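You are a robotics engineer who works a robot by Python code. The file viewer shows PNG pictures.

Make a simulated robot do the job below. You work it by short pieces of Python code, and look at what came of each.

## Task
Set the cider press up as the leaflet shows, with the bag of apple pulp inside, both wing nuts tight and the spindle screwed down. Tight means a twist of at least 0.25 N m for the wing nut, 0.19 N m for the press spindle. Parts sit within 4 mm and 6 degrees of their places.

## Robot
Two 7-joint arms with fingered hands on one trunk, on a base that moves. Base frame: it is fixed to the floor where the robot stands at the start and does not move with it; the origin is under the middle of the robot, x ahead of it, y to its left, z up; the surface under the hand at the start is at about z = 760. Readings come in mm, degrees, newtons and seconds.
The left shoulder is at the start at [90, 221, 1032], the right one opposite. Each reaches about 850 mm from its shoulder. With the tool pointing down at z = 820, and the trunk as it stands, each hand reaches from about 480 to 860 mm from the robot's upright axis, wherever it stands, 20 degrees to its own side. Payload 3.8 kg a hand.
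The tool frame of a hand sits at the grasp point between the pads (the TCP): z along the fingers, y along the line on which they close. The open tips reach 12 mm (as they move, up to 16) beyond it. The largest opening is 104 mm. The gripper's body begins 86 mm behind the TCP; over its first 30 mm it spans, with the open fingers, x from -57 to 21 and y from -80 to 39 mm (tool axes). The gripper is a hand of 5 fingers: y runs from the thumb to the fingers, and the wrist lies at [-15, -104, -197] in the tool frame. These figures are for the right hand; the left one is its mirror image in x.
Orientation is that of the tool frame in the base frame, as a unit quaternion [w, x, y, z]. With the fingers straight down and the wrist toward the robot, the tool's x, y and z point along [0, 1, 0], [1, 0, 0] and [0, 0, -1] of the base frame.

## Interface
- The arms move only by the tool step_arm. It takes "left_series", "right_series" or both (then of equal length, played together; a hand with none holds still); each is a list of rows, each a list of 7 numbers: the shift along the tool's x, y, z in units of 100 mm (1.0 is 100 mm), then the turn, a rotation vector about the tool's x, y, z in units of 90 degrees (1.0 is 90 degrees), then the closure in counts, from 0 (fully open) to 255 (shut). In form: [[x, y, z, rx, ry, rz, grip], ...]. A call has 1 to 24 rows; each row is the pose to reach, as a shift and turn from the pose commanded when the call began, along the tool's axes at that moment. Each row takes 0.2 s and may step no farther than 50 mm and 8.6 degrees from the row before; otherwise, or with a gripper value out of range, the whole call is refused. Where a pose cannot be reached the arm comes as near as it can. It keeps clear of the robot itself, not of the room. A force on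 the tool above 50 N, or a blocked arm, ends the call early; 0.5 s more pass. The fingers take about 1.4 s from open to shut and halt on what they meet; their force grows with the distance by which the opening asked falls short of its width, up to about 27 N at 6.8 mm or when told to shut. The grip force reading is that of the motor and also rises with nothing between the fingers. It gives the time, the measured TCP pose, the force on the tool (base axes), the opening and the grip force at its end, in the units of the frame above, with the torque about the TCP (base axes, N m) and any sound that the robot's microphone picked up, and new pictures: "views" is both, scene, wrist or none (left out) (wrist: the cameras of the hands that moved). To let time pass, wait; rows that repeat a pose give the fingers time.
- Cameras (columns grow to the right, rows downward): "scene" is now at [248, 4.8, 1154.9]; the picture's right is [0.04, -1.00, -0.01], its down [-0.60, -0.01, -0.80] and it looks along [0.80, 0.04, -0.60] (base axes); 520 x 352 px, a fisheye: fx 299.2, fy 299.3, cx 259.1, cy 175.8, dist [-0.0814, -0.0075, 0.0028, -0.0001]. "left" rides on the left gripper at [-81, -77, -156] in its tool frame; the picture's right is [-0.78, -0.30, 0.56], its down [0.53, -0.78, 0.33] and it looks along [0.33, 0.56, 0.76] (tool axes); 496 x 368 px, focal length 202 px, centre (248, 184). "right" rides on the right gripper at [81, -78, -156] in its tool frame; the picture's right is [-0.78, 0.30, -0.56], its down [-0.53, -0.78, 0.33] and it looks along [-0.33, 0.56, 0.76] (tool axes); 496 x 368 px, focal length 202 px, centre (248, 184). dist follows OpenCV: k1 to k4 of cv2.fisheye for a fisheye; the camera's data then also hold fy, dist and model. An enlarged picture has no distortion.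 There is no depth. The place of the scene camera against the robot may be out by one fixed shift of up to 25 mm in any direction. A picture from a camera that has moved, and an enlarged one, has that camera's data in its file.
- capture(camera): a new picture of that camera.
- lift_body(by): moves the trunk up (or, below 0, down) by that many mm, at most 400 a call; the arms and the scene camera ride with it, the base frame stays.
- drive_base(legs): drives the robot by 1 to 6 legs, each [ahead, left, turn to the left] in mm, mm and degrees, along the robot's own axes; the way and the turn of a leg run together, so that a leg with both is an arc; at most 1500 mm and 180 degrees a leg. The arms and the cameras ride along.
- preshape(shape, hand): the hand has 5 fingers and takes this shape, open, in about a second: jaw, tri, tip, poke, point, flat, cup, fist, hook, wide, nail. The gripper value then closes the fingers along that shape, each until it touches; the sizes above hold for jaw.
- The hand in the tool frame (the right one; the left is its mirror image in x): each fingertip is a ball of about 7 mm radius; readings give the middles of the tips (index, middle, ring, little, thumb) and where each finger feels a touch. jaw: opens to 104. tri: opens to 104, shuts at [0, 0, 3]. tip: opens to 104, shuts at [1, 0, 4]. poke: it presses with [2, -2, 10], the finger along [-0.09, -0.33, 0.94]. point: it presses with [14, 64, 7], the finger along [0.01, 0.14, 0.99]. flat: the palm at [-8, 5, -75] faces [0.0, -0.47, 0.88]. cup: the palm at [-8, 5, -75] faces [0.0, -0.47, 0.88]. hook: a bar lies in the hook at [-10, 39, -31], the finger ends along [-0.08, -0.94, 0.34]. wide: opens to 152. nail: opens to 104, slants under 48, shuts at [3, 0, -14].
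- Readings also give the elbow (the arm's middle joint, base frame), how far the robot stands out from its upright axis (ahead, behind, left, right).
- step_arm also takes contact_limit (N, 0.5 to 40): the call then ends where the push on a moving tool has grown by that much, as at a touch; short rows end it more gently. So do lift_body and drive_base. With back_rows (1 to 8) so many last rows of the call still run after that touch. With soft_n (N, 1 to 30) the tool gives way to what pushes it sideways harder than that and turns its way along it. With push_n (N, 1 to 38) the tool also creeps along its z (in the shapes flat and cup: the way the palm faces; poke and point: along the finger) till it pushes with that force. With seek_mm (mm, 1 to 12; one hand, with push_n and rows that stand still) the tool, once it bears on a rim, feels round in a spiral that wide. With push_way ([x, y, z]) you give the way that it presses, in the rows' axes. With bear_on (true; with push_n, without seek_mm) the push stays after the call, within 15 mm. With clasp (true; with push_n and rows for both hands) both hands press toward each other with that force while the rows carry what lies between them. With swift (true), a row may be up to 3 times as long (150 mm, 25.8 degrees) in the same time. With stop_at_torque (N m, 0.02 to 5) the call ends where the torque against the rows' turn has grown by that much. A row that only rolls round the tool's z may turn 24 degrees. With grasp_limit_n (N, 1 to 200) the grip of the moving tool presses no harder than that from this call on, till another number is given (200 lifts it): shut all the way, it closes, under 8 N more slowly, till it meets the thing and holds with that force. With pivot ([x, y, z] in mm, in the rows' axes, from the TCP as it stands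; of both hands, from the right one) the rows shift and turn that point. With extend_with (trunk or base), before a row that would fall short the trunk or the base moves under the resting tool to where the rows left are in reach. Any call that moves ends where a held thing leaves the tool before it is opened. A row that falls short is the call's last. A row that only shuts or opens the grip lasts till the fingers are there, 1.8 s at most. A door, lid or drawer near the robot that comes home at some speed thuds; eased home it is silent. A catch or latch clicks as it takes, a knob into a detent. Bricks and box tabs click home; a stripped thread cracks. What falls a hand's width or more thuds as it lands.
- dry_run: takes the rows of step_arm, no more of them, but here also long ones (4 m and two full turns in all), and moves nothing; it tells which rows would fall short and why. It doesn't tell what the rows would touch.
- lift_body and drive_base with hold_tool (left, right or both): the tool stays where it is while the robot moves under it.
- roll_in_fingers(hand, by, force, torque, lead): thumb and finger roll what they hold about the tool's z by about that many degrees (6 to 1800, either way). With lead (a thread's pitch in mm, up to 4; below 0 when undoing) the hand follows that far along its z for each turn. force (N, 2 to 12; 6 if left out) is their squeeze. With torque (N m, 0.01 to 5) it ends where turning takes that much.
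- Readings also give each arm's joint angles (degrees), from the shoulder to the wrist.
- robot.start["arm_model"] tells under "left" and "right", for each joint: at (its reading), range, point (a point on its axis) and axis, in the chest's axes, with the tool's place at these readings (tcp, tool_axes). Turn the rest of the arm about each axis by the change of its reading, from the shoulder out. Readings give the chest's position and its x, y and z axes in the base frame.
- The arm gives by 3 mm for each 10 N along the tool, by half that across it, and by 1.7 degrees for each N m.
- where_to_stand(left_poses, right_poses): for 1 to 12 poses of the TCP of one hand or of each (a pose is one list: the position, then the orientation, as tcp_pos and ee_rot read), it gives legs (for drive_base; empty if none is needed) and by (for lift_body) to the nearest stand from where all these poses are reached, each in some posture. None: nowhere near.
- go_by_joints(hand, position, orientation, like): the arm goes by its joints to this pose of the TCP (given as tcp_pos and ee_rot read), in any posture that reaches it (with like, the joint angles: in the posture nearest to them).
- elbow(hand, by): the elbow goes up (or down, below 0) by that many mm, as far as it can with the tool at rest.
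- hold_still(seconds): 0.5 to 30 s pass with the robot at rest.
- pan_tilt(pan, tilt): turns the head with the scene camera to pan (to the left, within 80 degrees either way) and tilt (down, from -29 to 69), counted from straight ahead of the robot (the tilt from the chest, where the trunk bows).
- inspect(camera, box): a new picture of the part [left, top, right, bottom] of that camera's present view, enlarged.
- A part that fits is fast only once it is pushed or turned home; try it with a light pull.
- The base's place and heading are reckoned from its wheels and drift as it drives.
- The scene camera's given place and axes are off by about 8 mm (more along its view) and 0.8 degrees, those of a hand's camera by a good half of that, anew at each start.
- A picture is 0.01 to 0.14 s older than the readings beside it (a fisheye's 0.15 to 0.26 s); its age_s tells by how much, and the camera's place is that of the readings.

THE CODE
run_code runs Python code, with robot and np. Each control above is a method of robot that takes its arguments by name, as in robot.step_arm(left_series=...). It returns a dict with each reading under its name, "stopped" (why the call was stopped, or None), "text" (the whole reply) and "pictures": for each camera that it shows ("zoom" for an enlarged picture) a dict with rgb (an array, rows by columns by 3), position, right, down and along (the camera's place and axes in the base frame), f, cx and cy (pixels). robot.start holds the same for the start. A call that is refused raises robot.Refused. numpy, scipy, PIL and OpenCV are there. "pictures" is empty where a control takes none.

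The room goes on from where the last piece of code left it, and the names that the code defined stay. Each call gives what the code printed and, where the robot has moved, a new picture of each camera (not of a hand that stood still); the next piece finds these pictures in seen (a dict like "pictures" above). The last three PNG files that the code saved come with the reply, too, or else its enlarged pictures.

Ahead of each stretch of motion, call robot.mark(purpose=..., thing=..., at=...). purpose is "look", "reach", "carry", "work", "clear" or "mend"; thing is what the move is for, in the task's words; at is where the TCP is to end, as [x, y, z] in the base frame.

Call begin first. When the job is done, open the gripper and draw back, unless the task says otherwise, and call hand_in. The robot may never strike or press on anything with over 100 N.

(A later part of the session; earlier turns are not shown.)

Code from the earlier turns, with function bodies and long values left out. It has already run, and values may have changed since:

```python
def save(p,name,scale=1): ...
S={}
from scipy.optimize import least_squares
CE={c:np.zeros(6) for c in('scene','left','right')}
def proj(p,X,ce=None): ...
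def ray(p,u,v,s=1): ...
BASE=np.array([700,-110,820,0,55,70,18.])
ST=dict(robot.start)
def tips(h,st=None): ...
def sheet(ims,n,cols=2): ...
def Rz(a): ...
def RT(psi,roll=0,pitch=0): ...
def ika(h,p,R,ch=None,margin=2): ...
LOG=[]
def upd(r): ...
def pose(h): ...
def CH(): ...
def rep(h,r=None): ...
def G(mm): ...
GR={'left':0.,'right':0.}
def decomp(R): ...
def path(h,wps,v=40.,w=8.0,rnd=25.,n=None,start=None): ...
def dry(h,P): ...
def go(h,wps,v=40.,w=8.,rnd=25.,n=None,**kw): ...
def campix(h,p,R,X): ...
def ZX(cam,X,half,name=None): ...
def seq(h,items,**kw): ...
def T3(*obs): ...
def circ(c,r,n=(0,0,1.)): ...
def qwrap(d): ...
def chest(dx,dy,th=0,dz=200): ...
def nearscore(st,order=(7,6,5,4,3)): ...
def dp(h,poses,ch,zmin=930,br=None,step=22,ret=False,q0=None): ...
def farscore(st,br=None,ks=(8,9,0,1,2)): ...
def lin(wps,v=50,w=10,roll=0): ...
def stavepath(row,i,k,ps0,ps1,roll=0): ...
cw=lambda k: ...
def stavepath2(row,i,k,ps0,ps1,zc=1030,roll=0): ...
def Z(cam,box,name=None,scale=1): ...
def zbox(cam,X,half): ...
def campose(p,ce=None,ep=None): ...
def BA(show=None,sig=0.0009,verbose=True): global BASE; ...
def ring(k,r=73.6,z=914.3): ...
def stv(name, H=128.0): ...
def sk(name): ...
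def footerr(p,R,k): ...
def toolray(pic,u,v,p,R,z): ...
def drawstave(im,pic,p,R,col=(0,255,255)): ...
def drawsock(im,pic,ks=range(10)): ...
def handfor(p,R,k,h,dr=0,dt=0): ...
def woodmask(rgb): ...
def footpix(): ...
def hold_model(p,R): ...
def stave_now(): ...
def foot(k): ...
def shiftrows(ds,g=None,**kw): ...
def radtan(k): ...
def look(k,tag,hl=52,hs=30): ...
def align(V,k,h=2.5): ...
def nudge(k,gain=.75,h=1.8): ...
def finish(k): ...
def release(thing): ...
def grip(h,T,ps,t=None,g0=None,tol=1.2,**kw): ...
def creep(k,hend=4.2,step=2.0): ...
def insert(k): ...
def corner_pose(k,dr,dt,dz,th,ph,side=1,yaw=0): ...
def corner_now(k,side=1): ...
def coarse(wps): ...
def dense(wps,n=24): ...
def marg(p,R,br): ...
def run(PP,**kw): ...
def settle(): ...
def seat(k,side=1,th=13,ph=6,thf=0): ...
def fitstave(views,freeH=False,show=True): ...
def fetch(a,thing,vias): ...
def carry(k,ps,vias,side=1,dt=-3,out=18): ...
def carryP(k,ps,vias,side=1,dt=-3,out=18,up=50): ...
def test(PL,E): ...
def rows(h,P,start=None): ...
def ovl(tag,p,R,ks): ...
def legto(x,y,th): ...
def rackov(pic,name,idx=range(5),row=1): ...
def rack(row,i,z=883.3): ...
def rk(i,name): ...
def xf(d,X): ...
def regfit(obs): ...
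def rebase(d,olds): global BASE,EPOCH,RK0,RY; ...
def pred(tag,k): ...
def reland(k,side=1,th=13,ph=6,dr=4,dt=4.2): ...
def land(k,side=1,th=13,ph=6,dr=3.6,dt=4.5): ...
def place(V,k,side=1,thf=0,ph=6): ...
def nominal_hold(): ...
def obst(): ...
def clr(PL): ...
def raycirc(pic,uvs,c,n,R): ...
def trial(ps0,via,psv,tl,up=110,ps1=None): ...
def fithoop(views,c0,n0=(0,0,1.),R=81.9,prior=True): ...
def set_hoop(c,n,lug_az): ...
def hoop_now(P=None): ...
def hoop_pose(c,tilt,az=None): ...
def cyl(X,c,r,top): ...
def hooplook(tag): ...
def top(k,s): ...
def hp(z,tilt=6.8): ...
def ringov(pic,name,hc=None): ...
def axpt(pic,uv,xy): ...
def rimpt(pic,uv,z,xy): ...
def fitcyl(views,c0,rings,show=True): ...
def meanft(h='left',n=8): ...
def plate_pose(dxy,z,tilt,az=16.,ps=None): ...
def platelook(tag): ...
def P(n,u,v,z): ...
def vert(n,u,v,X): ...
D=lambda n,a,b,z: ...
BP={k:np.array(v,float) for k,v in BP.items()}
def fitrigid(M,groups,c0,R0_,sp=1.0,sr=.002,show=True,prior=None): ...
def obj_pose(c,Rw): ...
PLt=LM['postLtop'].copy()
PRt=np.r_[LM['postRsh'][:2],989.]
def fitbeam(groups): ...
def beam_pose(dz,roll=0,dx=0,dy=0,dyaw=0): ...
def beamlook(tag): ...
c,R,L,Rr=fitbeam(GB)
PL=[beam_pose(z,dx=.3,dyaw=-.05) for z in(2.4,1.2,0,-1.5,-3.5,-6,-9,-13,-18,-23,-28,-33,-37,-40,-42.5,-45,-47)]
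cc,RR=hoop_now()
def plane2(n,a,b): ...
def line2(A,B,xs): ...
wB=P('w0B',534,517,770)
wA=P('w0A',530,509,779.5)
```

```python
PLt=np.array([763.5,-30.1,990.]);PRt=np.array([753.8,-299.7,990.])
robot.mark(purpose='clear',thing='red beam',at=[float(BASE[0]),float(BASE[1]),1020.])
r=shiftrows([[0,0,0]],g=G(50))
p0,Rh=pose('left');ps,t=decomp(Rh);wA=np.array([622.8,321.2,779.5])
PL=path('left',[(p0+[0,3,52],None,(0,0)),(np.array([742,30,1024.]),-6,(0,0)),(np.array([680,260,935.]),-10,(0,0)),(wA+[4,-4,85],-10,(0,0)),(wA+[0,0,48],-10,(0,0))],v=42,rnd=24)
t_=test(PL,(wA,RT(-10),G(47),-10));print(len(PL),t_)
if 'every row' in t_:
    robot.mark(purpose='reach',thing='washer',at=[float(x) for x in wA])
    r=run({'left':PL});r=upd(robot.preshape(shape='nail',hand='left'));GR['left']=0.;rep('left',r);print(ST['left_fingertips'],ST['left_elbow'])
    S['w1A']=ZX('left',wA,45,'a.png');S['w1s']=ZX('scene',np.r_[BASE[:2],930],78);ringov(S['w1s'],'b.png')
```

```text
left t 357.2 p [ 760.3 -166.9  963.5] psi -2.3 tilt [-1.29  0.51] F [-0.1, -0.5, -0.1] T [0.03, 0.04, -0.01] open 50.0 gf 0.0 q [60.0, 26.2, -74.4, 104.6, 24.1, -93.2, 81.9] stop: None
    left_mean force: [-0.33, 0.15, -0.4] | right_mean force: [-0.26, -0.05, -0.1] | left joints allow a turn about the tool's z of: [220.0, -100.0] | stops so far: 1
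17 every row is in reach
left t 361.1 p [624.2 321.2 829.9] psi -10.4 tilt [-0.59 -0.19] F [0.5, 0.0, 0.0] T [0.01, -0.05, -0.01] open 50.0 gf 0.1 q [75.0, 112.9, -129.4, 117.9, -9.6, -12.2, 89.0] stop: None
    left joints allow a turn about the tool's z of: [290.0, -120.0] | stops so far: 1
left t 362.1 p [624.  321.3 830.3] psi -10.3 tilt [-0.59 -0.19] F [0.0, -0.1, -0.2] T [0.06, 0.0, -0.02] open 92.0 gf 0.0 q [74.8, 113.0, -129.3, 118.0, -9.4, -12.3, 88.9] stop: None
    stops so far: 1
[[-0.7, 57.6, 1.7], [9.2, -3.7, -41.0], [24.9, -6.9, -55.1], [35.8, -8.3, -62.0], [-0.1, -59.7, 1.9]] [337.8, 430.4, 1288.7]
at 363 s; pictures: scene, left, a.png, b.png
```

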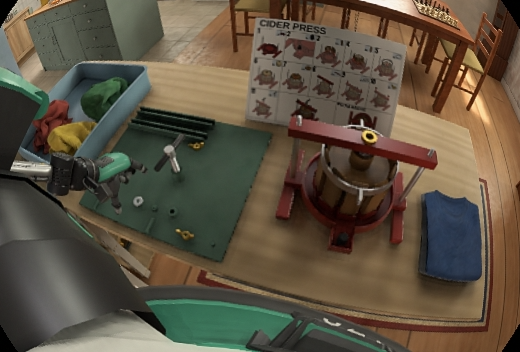

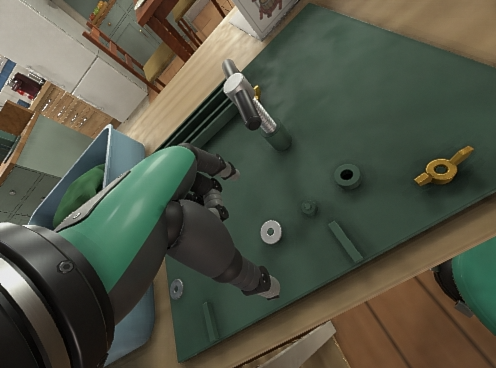

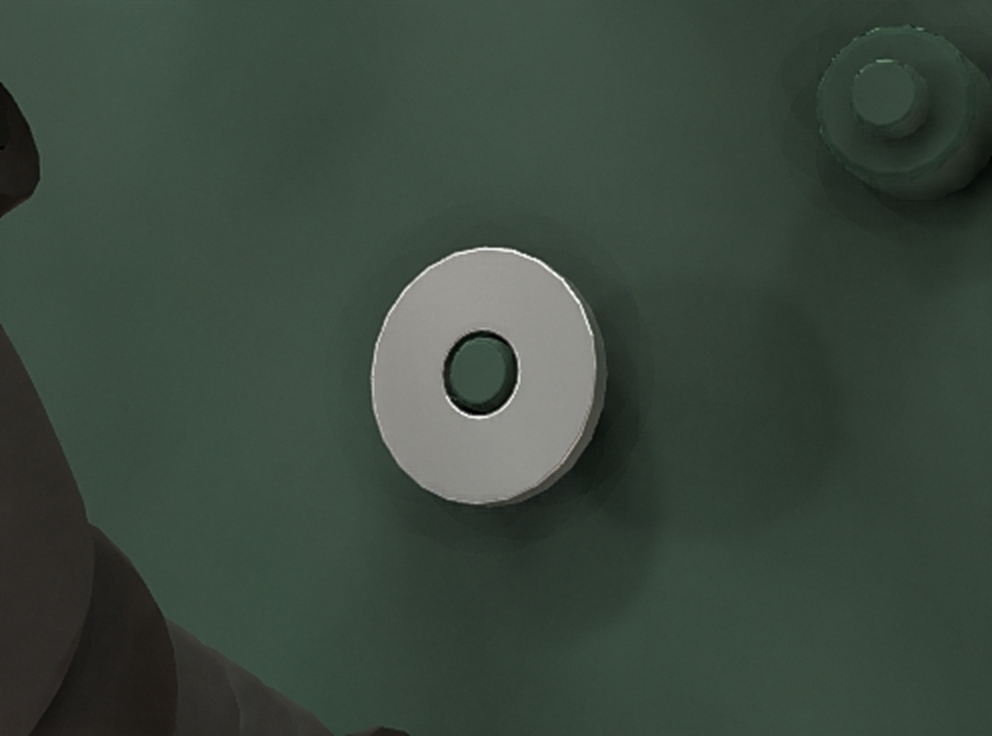

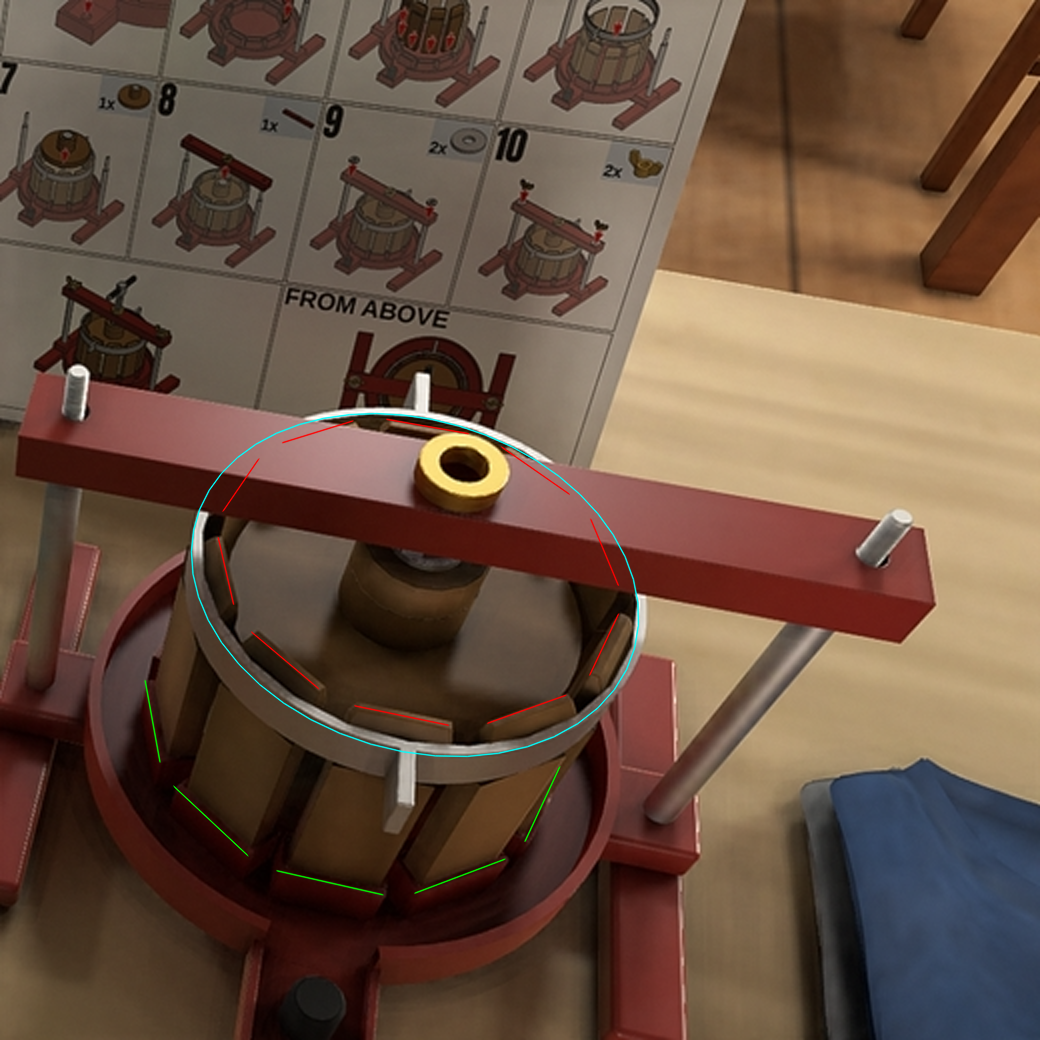

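```python
wA=P('w1A',483,375,779.5);print(wA);S['w1B']=ZX('left',np.array([649,491,770.]),40)
r=seq('left',[(wA+[0,0,z],-10,None,G(g_)) for z,g_ in((44,80),(36,60),(28,45),(21,36),(16,36),(16,36))]);print(ST['left_fingertips'],tips('left')[[0,4]])
p0,_=pose('left');S['w2l']=ZX('left',p0-[0,0,6],42,'a.png');S['w2s']=ZX('scene',p0-[0,0,6],15,'b.png');save(S['w1B'],'c.png',2)
```

```text
[622.56 322.41 779.5 ]
left t 366.4 p [621.3 323.9 792.2] psi -9.8 tilt [0.09 0.07] F [0.0, -0.4, 0.0] T [0.0, 0.02, -0.04] open 35.0 gf 0.1 q [89.2, 110.1, -145.3, 111.8, -16.8, -12.8, 94.3] stop: None
    left joints allow a turn about the tool's z of: [290.0, -120.0] | stops so far: 1
[[-2.2, 24.7, -13.3], [9.1, -3.5, -46.8], [25.3, -6.6, -55.7], [36.3, -9.1, -62.1], [-2.0, -24.7, -14.6]] [[645.28 317.5  805.46]
 [596.64 326.12 806.84]]
at 366 s; pictures: scene, left, a.png, b.png, c.png
```

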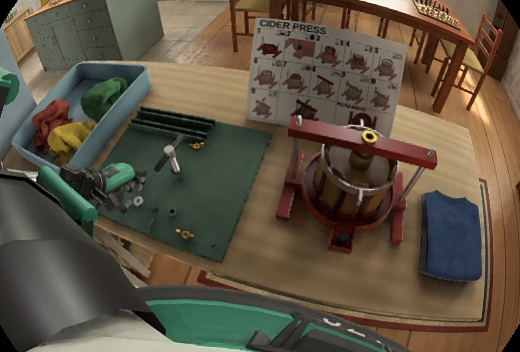

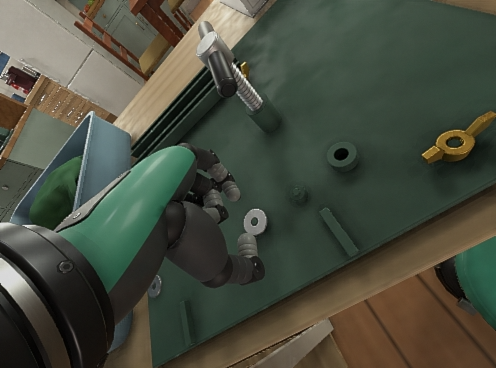

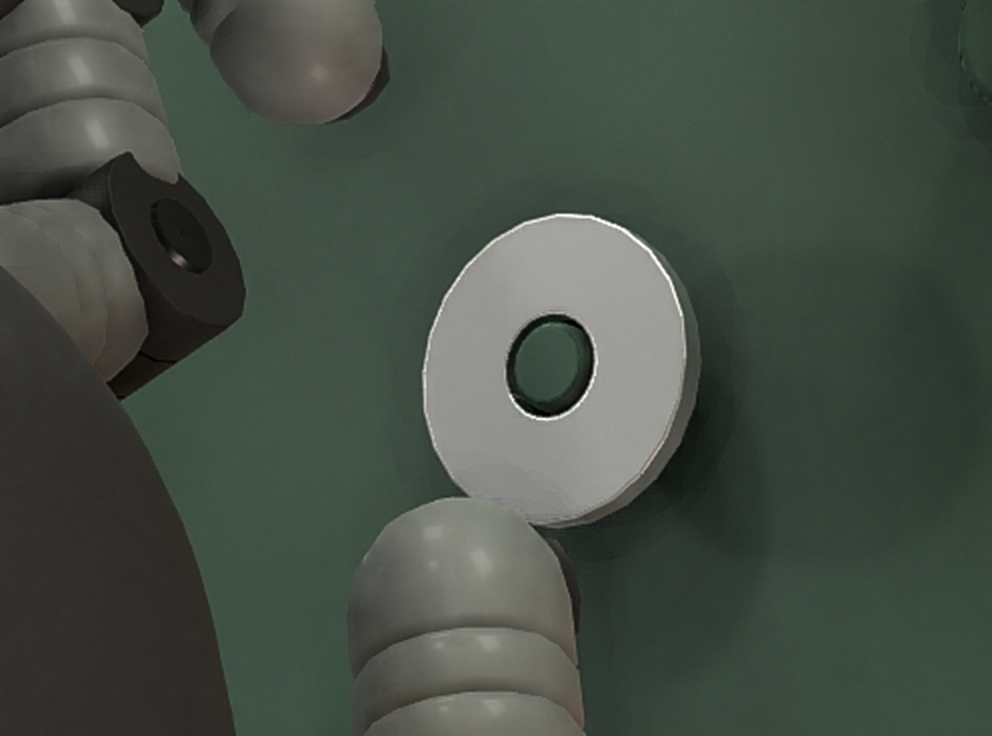

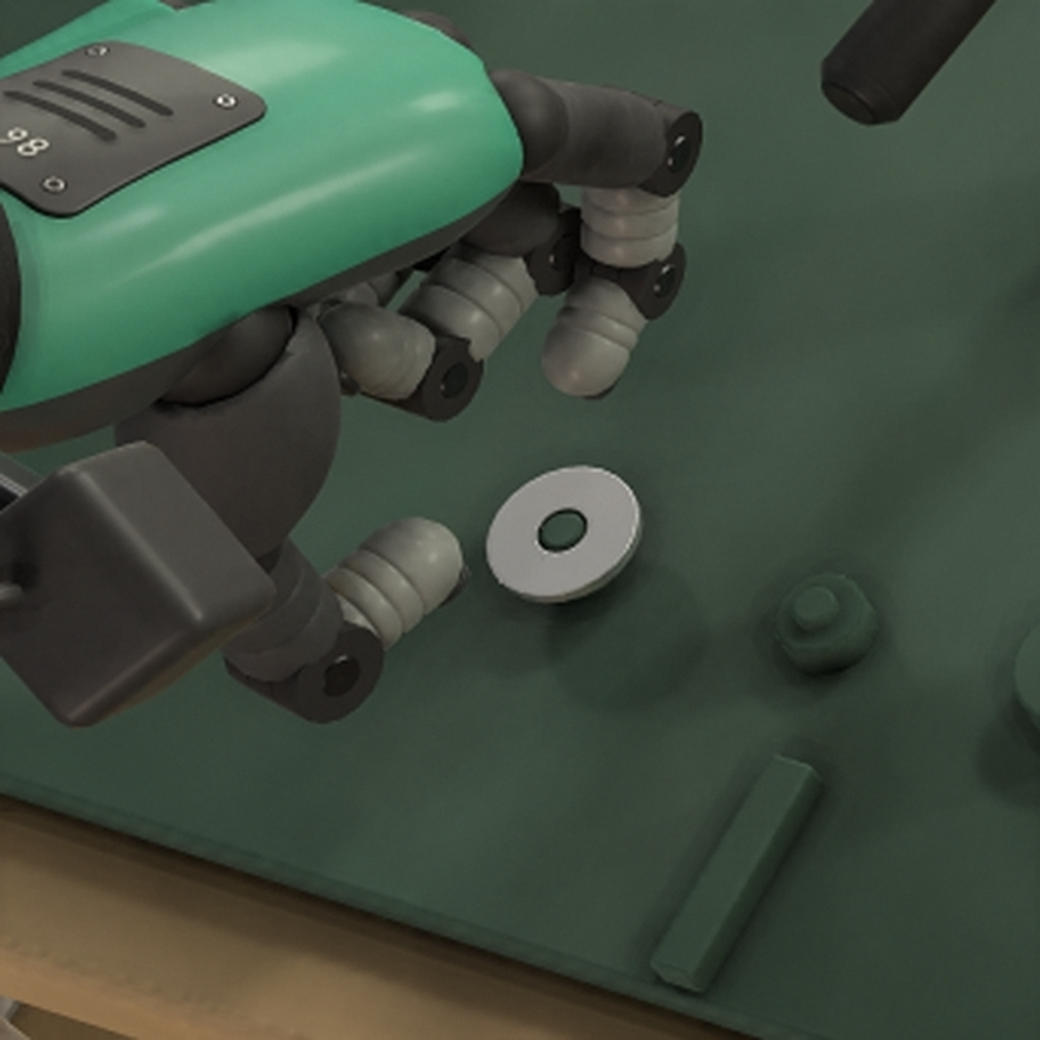

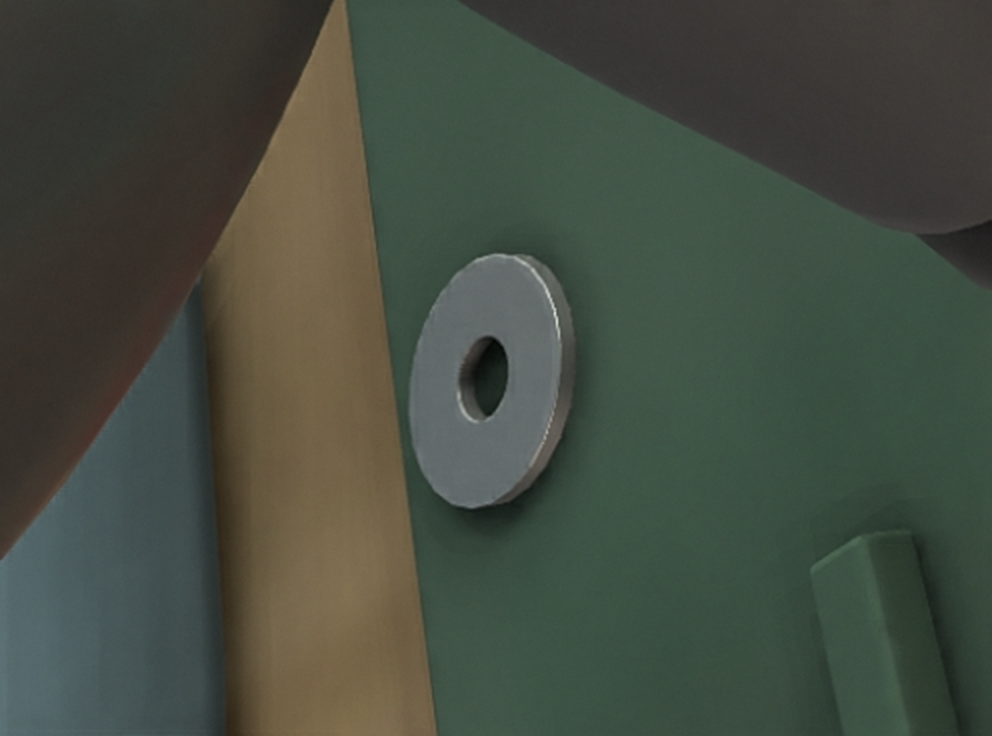

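```python
wA=(P('w2l',555,367,779.5)*2+P('w2s',563,532,779.5))/3;print(wA,T3(('w2l',555,367),('w2s',563,532)))
Tw=wA+RT(-10)@[2.3,0,0];Tw[2]=766.
r=seq('left',[(Tw+[0,0,z],-10,None,G(36)) for z in(18,10,4,0)],contact_limit=2.5);tp=tips('left')[[0,4]];print(tp,tp.mean(0)-wA)
p0,_=pose('left');S['w3l']=ZX('left',p0+[0,0,10],42,'a.png');S['w3s']=ZX('scene',p0+[0,0,10],15,'b.png')
```

```text
[625.15 324.75 773.66] [0.08 0.08]
[622.15 321.93 779.5 ] [625.15 324.75 773.66]
left t 368.0 p [622.1 322.9 764. ] psi -10.0 tilt [0.09 0.07] F [-0.8, -0.4, 0.3] T [0.0, -0.01, -0.01] open 35.0 gf 0.1 q [83.0, 98.4, -147.8, 106.5, -45.2, -19.0, 131.2] stop: None
    left joints allow a turn about the tool's z of: [0.0, -120.0] | stops so far: 1
[[646.06 316.43 777.26]
 [595.79 325.58 779.14]] [-1.22 -0.93 -1.3 ]
at 368 s; pictures: scene, left, a.png, b.png
```

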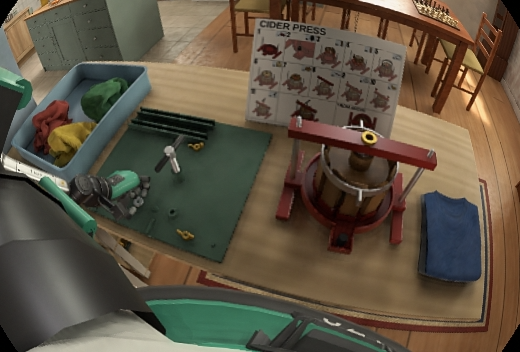

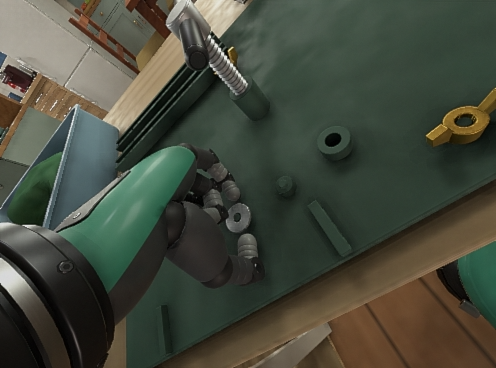

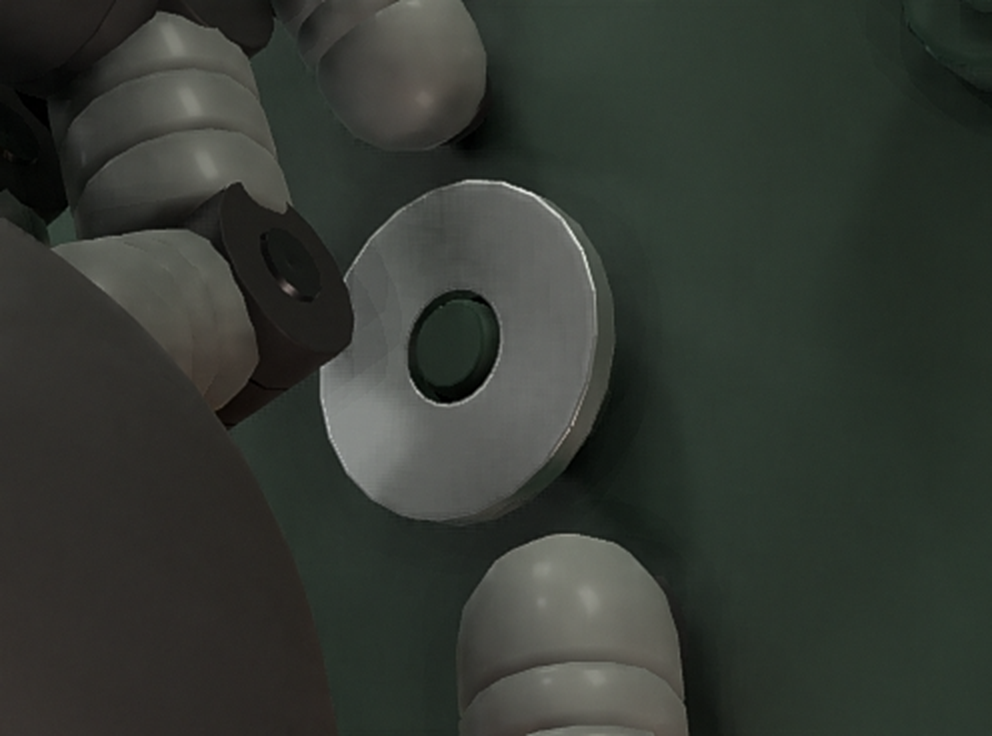

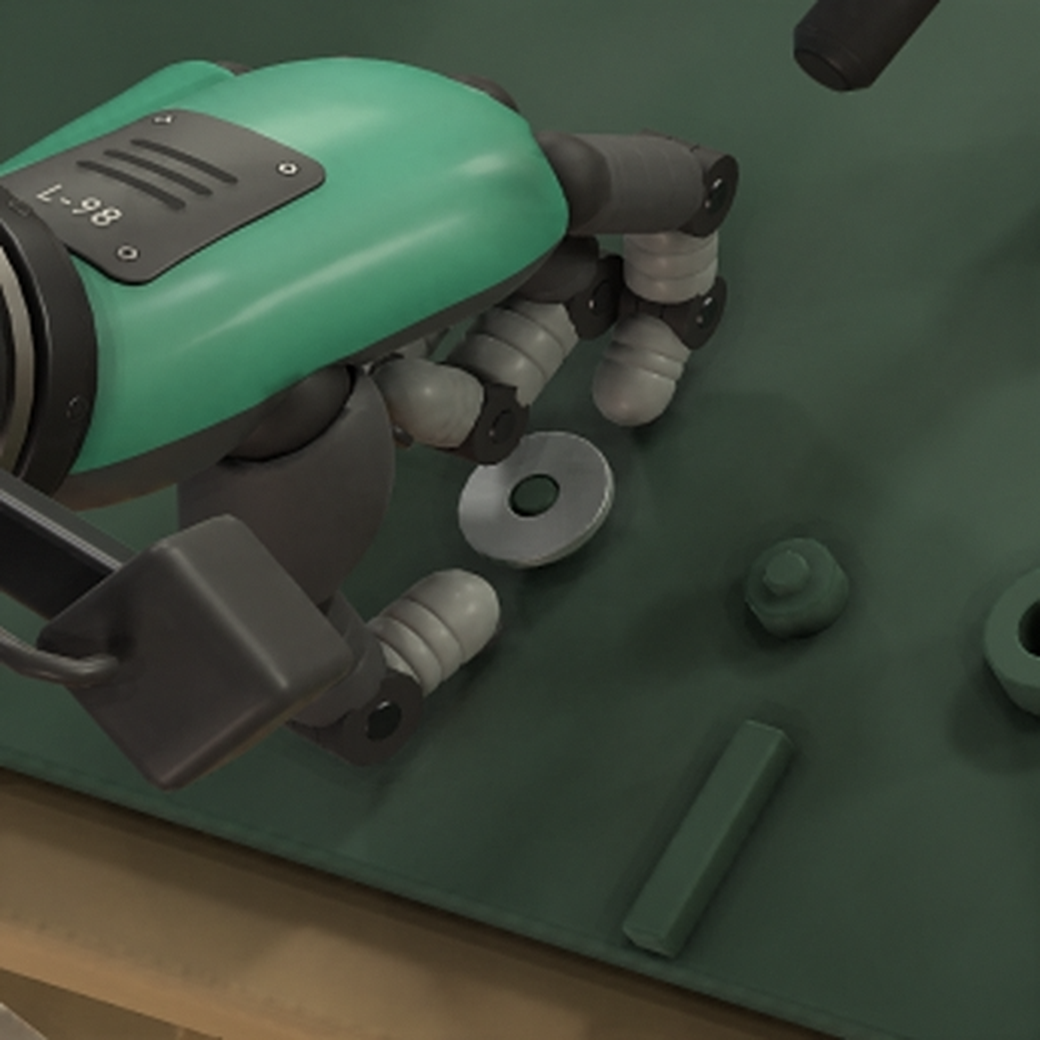

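```python
print(P('w3l',457,350,779.5)-tp.mean(0))
r=upd(robot.step_arm(left_series=[[0,0,0,0,0,0,255.]],grasp_limit_n=5));GR['left']=255.;rep('left',r);print(ST['left_fingertips'])
if ST['left_grip_force']>3:
    robot.mark(purpose='carry',thing='washer',at=[float(x) for x in PRt-[0,0,24]])
    r=shiftrows([[0,0,z] for z in(3,10,18,28)]);print(ST['left_fingertips'])
p0,_=pose('left');S['w4l']=ZX('left',p0+[0,0,12],42,'a.png');S['w4s']=ZX('scene',p0+[0,0,12],15,'b.png')
```

```text
[1.07 1.39 1.3 ]
left t 369.9 p [622.3 323.1 764.2] psi -10.0 tilt [0.09 0.07] F [-1.7, -0.8, 0.6] T [0.05, -0.05, 0.03] open 19.2 gf 3.1 q [83.0, 98.4, -147.7, 106.4, -45.1, -18.8, 131.1] stop: None
    left_mean force: [-0.15, -0.5, 0.05] | left_touch: [[-1.2, 11.5, -13.9], -, -, -, [0.6, -14.5, -14.2]] | right_mean force: [0.0, 0.03, -0.19] | left joints allow a turn about the tool's z of: [0.0, -120.0] | stops so far: 1
[[-2.7, 16.2, -14.4], [8.2, -3.1, -54.2], [24.8, -5.4, -60.9], [36.1, -7.2, -67.1], [-2.7, -19.0, -15.0]]
left t 371.1 p [623.7 325.4 775.4] psi -10.0 tilt [0.09 0.07] F [-0.3, -0.1, 0.0] T [-0.03, -0.02, 0.0] open 6.9 gf 0.1 q [80.4, 101.3, -143.2, 108.2, -41.0, -16.9, 125.3] stop: stopped in row 4 (left hand): the held thing left the tool; the commanded pose is now the measured one
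    left joints allow a turn about the tool's z of: [10.0, -120.0] | stops so far: 1 | stopped in row 4 (left hand): the held thing left the tool; the commanded pose is now the measured one
[[-3.7, 7.7, -12.5], [8.5, -4.0, -46.8], [24.9, -6.9, -54.8], [37.5, -8.0, -61.8], [-1.9, -11.7, -14.7]]
at 371 s; pictures: scene, left, a.png, b.png
```

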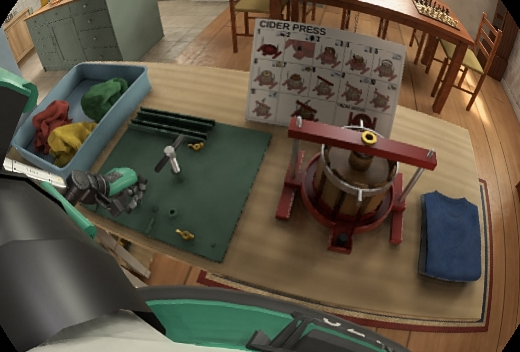

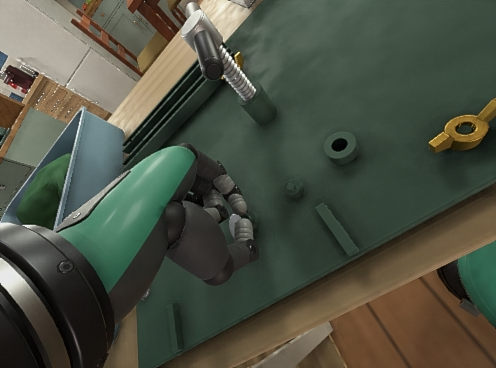

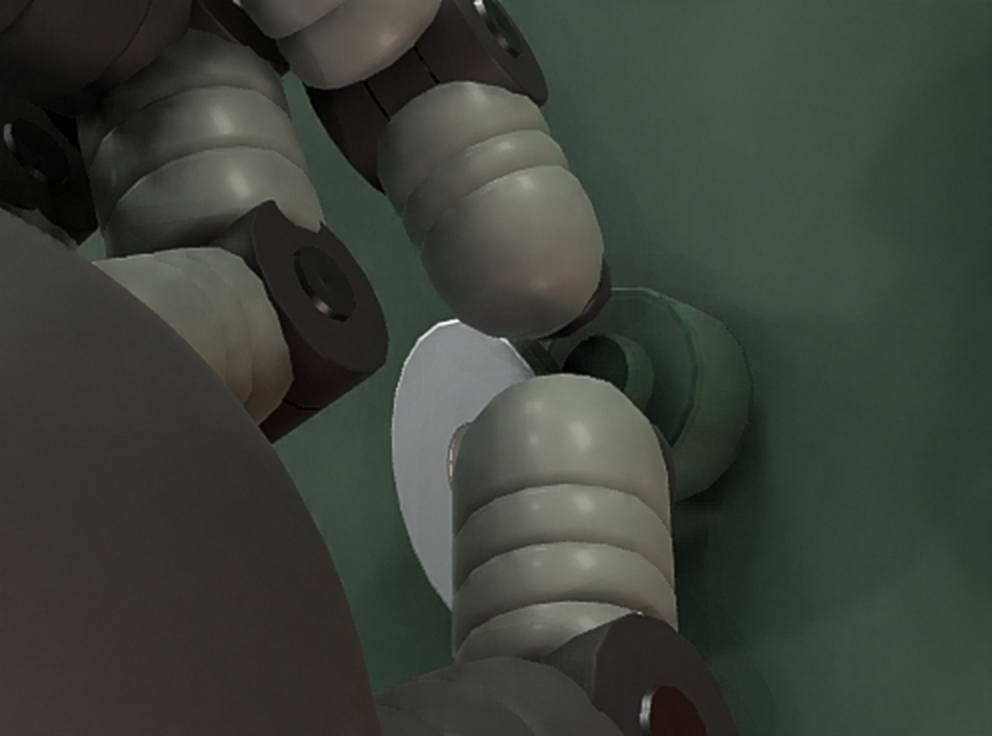

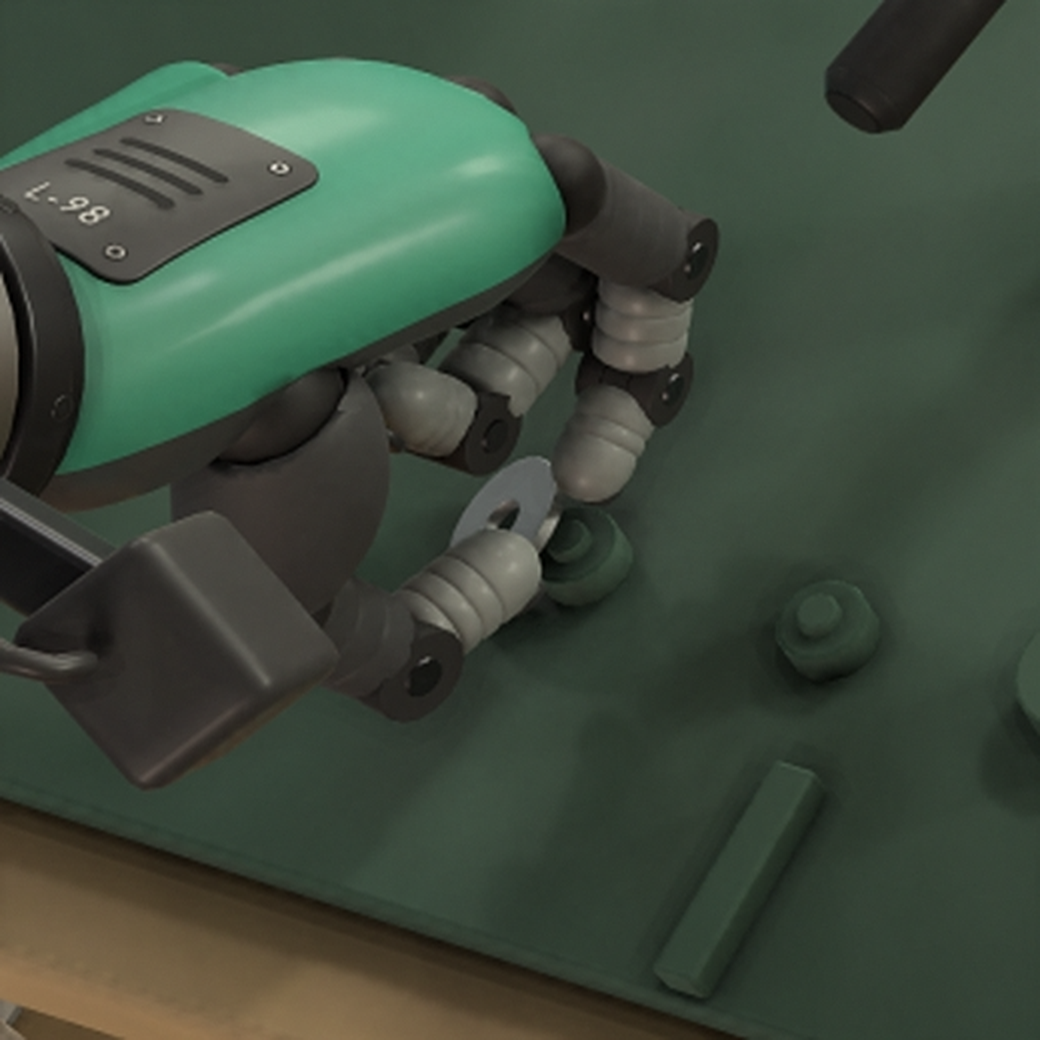

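```python
robot.mark(purpose='mend',thing='washer',at=[623,325,795])
r=shiftrows([[0,0,8],[0,0,16],[0,0,20]],g=[G(8),G(22),G(36)]);settle()
X=np.array([617,328,774.]);S['w5l']=ZX('left',X,36,'a.png');S['w5s']=ZX('scene',X,13,'b.png')
```

```text
left t 372.3 p [622.2 324.6 794.6] psi -9.8 tilt [0.09 0.07] F [0.3, -0.2, 0.6] T [0.01, -0.01, -0.01] open 34.9 gf 0.1 q [73.7, 104.9, -134.2, 111.9, -33.3, -15.3, 116.5] stop: None
    left joints allow a turn about the tool's z of: [290.0, -120.0] | stops so far: 1
at 373 s; pictures: scene, left, a.png, b.png
```

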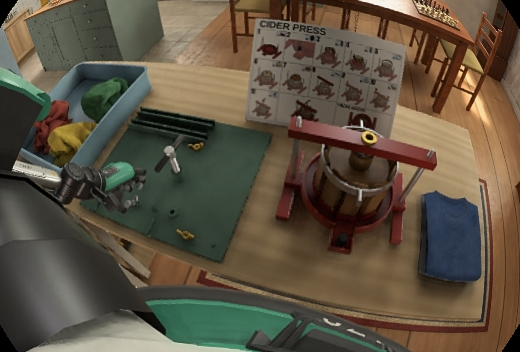

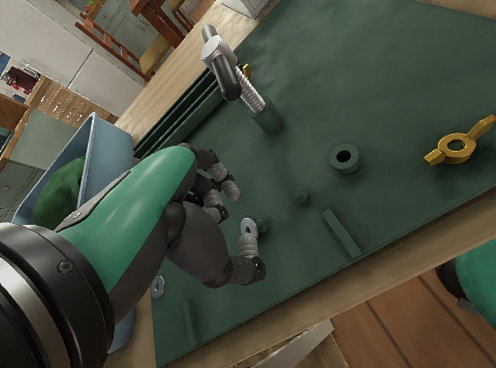

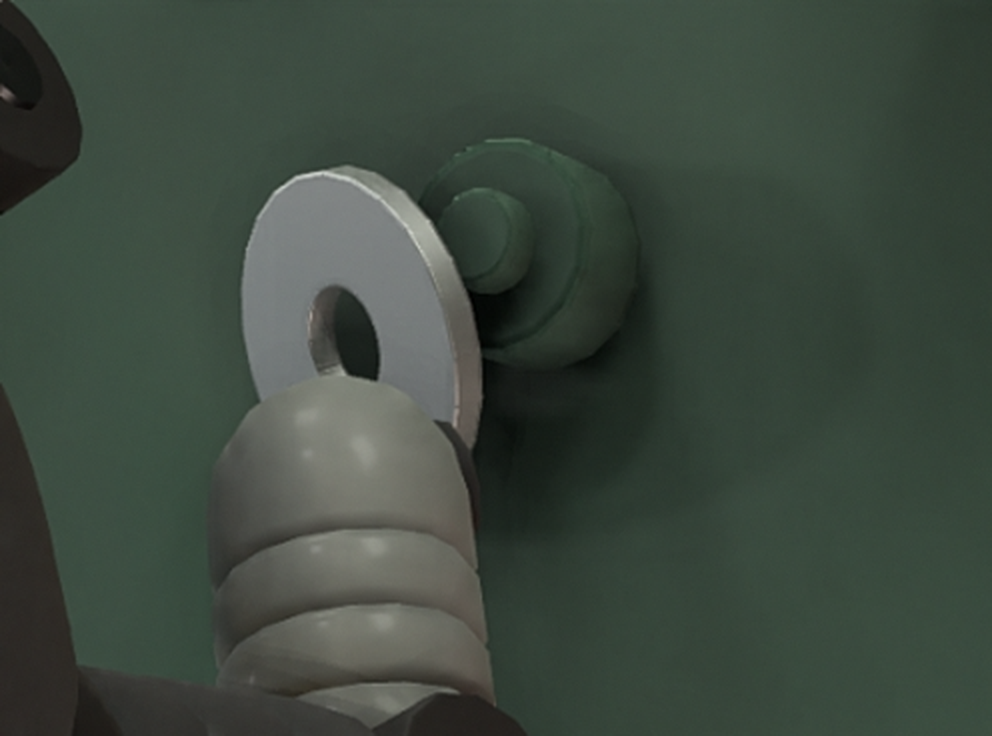

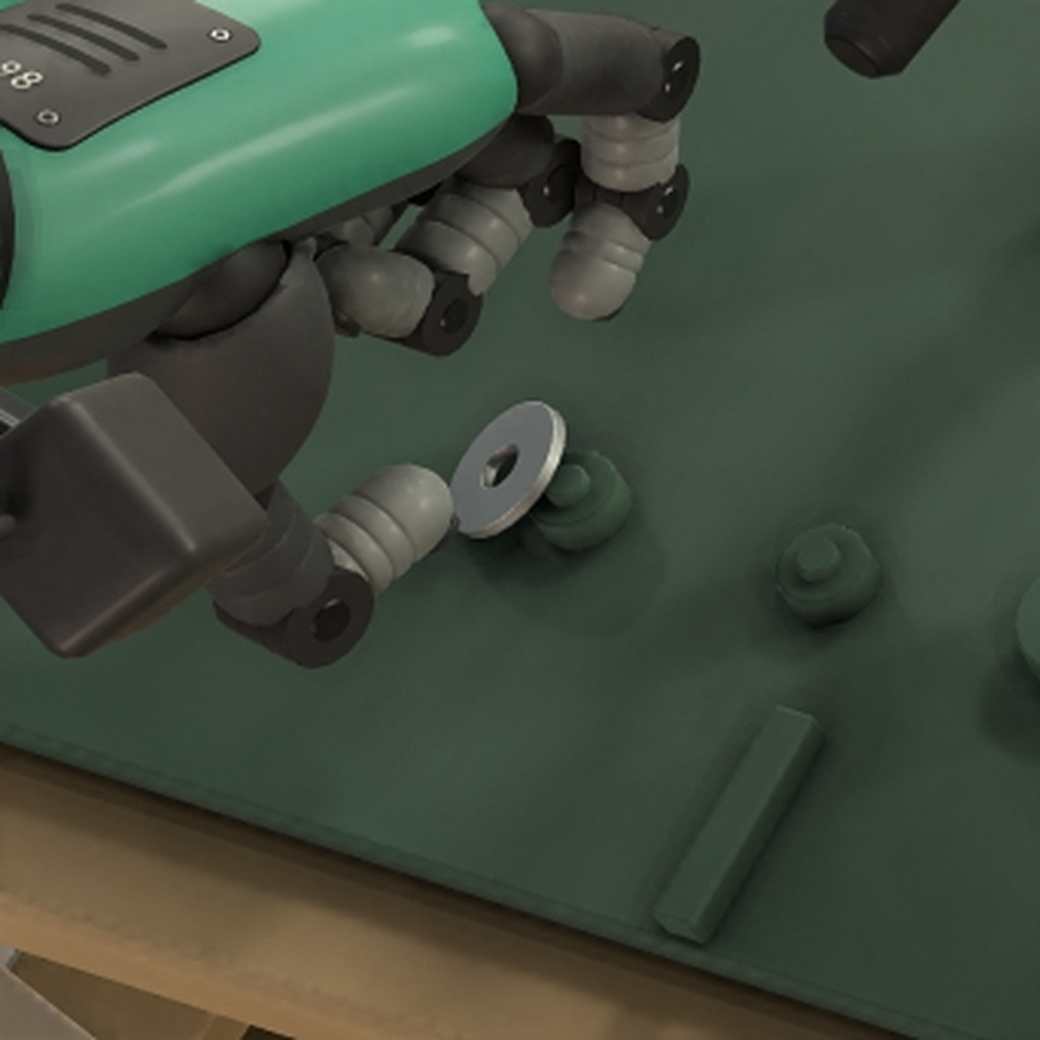

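```python
def fitdisc(views,c0,n0=(0,0),rings={'t':(0,12.9),'h':(0,4.3),'b':(2.8,12.9)},prior=None,sp=.8,show=True):
    sc=np.r_[1,1,1,.02,.02,np.tile([1,1,1,.002,.002,.002],len(views))];x0=np.r_[c0,n0,np.zeros(6*len(views))]
    def f(x):
        n=np.array([x[3],x[4],1.]);n/=np.linalg.norm(n);r=[]
        for j,(pic,D) in enumerate(views):
            d=x[5+6*j:11+6*j];cam=pic['cam'];old=CE[cam].copy();CE[cam]=old+d;k_=2.5 if cam=='right' else 1
            try:
                r+=[d[:3]/sp/k_,d[3:]/.0015/k_]
                for k,uv in D.items():
                    if k=='pts': r.append(((proj(pic,np.array([a for a,_ in uv]))*2-np.array([b for _,b in uv]))/2.).ravel())
                    else: r.append(raycirc(pic,uv,x[:3]-n*rings[k][0],n,rings[k][1])/2.)
            finally: CE[cam]=old
        if prior: r.append(np.array(prior(x[:3],n)))
        return np.concatenate(r)
    o=least_squares(lambda y:f(x0+(y-1)*sc),np.ones(len(x0)),diff_step=2e-2,loss='soft_l1');x=x0+(o.x-1)*sc
    n=np.array([x[3],x[4],1.]);n/=np.linalg.norm(n)
    if show: print('centre',x[:3],'n',n.round(3),'tilt %.1f'%np.degrees(np.arccos(n[2])),'rms %.2f'%np.sqrt(np.mean(o.fun**2)))
    return x[:3],n
c,n=fitdisc([(S['w5l'],{'t':[(330,171),(290,180),(258,215),(243,270),(245,340),(258,398),(380,192),(420,250),(448,330),(457,400)],'h':[(335,285),(309,320),(318,365),(365,305),(379,355)]}),
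 (S['w5s'],{'t':[(533,402),(500,413),(470,445),(453,490),(460,522),(480,529),(510,511),(540,475),(552,435),(548,412)]})],np.array([618,333,777.]),(-.3,.6),prior=lambda c,n:[(c[2]-12.9*np.hypot(n[0],n[1])-2.8*n[2]-767.7)/.7])
print(P('w5l',478,234,779.8),P('w5s',567,483,779.8),np.degrees(np.arctan2(n[1],n[0])))
print(LOG[-5][:900])
```

```text
centre [625.28 336.68 776.15] n [-0.1   0.46  0.88] tilt 28.1 rms 0.87
[623.19 321.61 779.8 ] [622.59 320.63 779.8 ] 101.78184650389561
time_s: 368.0
left_tcp_pos: [622.1, 322.9, 764.0]
left_ee_rot: [-0.001, 0.766, 0.643, 0.0]
left_force: [-0.8, -0.4, 0.3]
left_ft_torque: [0.0, -0.01, -0.01]
left_opening: 35.0
left_grip_force: 0.1
left_shape: nail
left_fingertips: [[-2.2, 24.7, -13.3], [9.1, -3.5, -46.8], [25.0, -6.5, -54.3], [36.5, -8.2, -62.4], [-1.9, -26.4, -15.1]]
left_joint angles: [83.0, 98.4, -147.8, 106.5, -45.2, -19.0, 131.2]
left_elbow: [402.5, 428.9, 1257.5]
right_tcp_pos: [583.7, -560.0, 1193.8]
right_ee_rot: [-0.107, 0.719, 0.652, 0.216]
right_force: [-0.7, 0.1, -0.7]
right_ft_torque: [0.0, 0.01, 0.01]
right_opening: 0.1
right_grip_force: 0.2
right_shape: poke
right_fingertips: [[2.4, 0.3, 2.9], [-8.9, -3.7, -47.2], [-25.2, -7.0, -56.7], [-37.2, -8.4, -62.1], [6.1, -3.6, -41.6]]
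right_joint angles: [168.9, 110.5, -140.0, 106.9, -78.7, 75.0, -172.9]
right_elbow: [170.5, -558.3, 1191.2]
left joints allow a tur
at 373 s; pictures: none, as the robot has not moved
```

```python
ch=CH();print(ST['left_joint angles'],ST['left_elbow'])
for p_,ps_ in [((626,338,763),12),((628,350,763),12),((649,491,763),-30),((649,491,763),10),((649,491,763),70),((573,170,770),-5),((818,232,770),20)]:
    q,el,mg=ika('left',np.array(p_,float),RT(ps_),ch,0);ok=(q[:,5]<0)&(q[:,1]<125)&(el[:,2]>950)
    print(p_,ps_)
    i=np.argsort(el[ok][:,2])
    for j in i[::max(1,len(i)//6)]: print('   ',q[ok][j].round(),el[ok][j].round(),round(mg[ok][j]))
```

```text
[73.8, 104.9, -134.2, 111.9, -33.3, -15.3, 116.6] [375.3, 430.3, 1274.4]
(626, 338, 763) 12
    [ -8. -18.  62. 109.  25. -60. -43.] [303.  86. 996.] 5
    [-23.  -7.  48. 109.  29. -53. -26.] [ 249.  151. 1007.] 16
    [ 40. -22. 109. 109.   7. -72. -86.] [ 496.   16. 1054.] 1
    [  55.  -15.  123.  109.    0.  -73. -101.] [ 555.   32. 1094.] 8
    [  67.   -5.  134.  109.   -7.  -72. -115.] [ 602.   66. 1139.] 13
    [  77.    6.  144.  109.  -14.  -70. -130.] [ 631.  116. 1184.] 3
    [-56. 100. -19. 109. -28. -40. 151.] [ 479.  405. 1279.] 10
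(628, 350, 763) 12
    [ -6. -17.  64. 108.  25. -61. -45.] [314.  90. 993.] 6
    [-21.  -7.  50. 108.  30. -54. -28.] [ 258.  152. 1003.] 16
    [-34.   6.  39. 108.  32. -45. -10.] [ 224.  224. 1032.] 29
    [-44.  21.  30. 108.  30. -37.  11.] [ 217.  297. 1075.] 22
    [-53.  37.  23. 108.  21. -30.  37.] [ 239.  360. 1126.] 13
    [-62.  53.  18. 108.   5. -26.  70.] [ 285.  406. 1180.] 4
    [-50.  99. -25. 108. -30. -37. 150.] [ 471.  409. 1279.] 16
(649, 491, 763) -30
    [  6.  23.  77.  60.  38. -87. -96.] [ 419.  269. 1025.] 28
    [  20.   22.   92.   60.   16.  -92. -106.] [ 469.  250. 1033.] 23
    [-17.  34.  50.  60.  75. -69. -84.] [ 348.  329. 1057.] 46
    [  45.   29.  120.   60.  -24.  -91. -127.] [ 548.  255. 1092.] 24
    [-37.  53.  24.  60. 117. -49. -87.] [ 338.  392. 1132.] 29
    [  66.   45.  146.   60.  -62.  -76. -142.] [ 572.  305. 1174.] 1
(649, 491, 763) 10
    [  4.   7.  77.  81.  30. -68. -59.] [390. 198. 995.] 30
    [-12.  13.  62.  81.  43. -59. -45.] [ 330.  241. 1006.] 36
    [ 35.   8. 106.  81.   3. -76. -86.] [ 517.  168. 1037.] 31
    [-37.  33.  39.  81.  64. -36. -24.] [ 275.  340. 1082.] 29
    [  62.   24.  132.   81.  -25.  -70. -114.] [ 599.  215. 1136.] 15
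    [-59.  59.  22.  81.  81. -10.  -3.] [ 318.  415. 1189.] 7
    [ -62.  100.  -21.   81.  -72.  -26. -162.] [ 475.  406. 1272.] 4
(649, 491, 763) 70
    [  2.  -0.  62.  91. -17. -57.  28.] [375. 159. 988.] 23
    [-13.  10.  47.  91.  -8. -60.  47.] [ 323.  222. 1000.] 33
    [ 34.  -7.  95.  91. -28. -45.  -8.] [ 504.   91. 1031.] 16
    [-34.  37.  25.  91.   8. -60.  81.] [ 297.  348. 1082.] 32
    [ 65.   5. 126.  91. -26. -31. -52.] [ 610.  120. 1136.] 21
    [-50.  69.   8.  91.  22. -52. 116.] [ 370.  420. 1196.] 16
(573, 170, 770) -5
    [-40. -22.  27. 126.  23. -47. -34.] [ 172.   85. 1057.] 1
    [-48.  -2.  16. 126.  16. -40.  -7.] [ 157.  191. 1070.] 18
    [-53.  20.   8. 126.   3. -37.  26.] [ 184.  292. 1097.] 13
    [-54.  42.  -0. 126. -11. -38.  59.] [ 249.  371. 1135.] 12
    [-50.  64. -13. 126. -20. -44.  89.] [ 340.  413. 1176.] 16
    [155. 101. 136. 126. -24. -49. 108.] [ 416.  416. 1205.] 11
(818, 232, 770) 20
    [  3.   1.  26.  90.  -6. -55.  11.] [392. 148. 989.] 24
    [ -2.  14.  14.  90.  -1. -56.  26.] [387. 209. 997.] 37
    [ -4.  27.   3.  90.   4. -55.  40.] [ 394.  266. 1018.] 50
    [  0.  49. -20.  90.  12. -53.  65.] [ 433.  338. 1079.] 54
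    [ 71. -23. 120.  90. -20. -36. -79.] [ 580.  -13. 1168.] 0
    [  82.  -14.  135.   90.  -16.  -32. -100.] [ 613.   15. 1212.] 9
at 373 s; pictures: none, as the robot has not moved
```

```python
cm=c-1.4*n;az=102.
for ps_ in (12,0):
    Tw=cm+RT(ps_)@[2.5,0,0];Tw[2]=762;u=np.array([np.cos(np.radians(az)),np.sin(np.radians(az)),0])
    PL=path('left',[(Tw+[0,0,16],ps_,(0,0)),(Tw,ps_,(0,0)),(Tw+12*u,ps_,(0,0))],v=12,rnd=6);r=dry('left',PL)
for ps_,p_ in((-30,(649,491,762)),(0,(649,491,762)),(70,(649,491,762))):
    PL=path('left',[(np.array(p_)+[0,-10,50.],ps_,(0,0)),(np.array(p_,float),ps_,(0,0))],v=40,rnd=6);r=dry('left',PL)
```

```text
dry left 6 every row is in reach | left fingertips at the last pose, as now bent (base frame): [[648.0, 353.0, 777.0], [618.0, 358.0, 810.0], [611.0, 373.0, 818.0], [608.0, 384.0, 825.0], [598.0, 343.0, 778.0]]
dry left 5 every row is in reach | left fingertips at the last pose, as now bent (base frame): [[649.0, 348.0, 777.0], [620.0, 359.0, 810.0], [617.0, 375.0, 818.0], [616.0, 387.0, 825.0], [598.0, 348.0, 778.0]]
dry left 6 every row is in reach | left fingertips at the last pose, as now bent (base frame): [[671.0, 477.0, 777.0], [651.0, 501.0, 810.0], [656.0, 516.0, 818.0], [662.0, 527.0, 825.0], [626.0, 502.0, 778.0]]
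dry left 6 left hand would fall short: row 5 (row 5: joint 3 at its end (1 is at the shoulder); short by 9.0 mm and 0.0 degrees; another posture of the arm reaches the last pose; with extend_with the robot looks for a place from which the rows are in reach) | left fingertips at the last pose, as now bent (base frame): [[675.0, 489.0, 777.0], [646.0, 500.0, 810.0], [643.0, 516.0, 818.0], [642.0, 528.0, 825.0], [624.0, 489.0, 778.0]]
dry left 12 every row is in reach | left fingertips at the last pose, as now bent (base frame): [[660.0, 514.0, 777.0], [640.0, 490.0, 810.0], [624.0, 493.0, 818.0], [612.0, 496.0, 825.0], [643.0, 466.0, 778.0]]
at 373 s; pictures: scene
```

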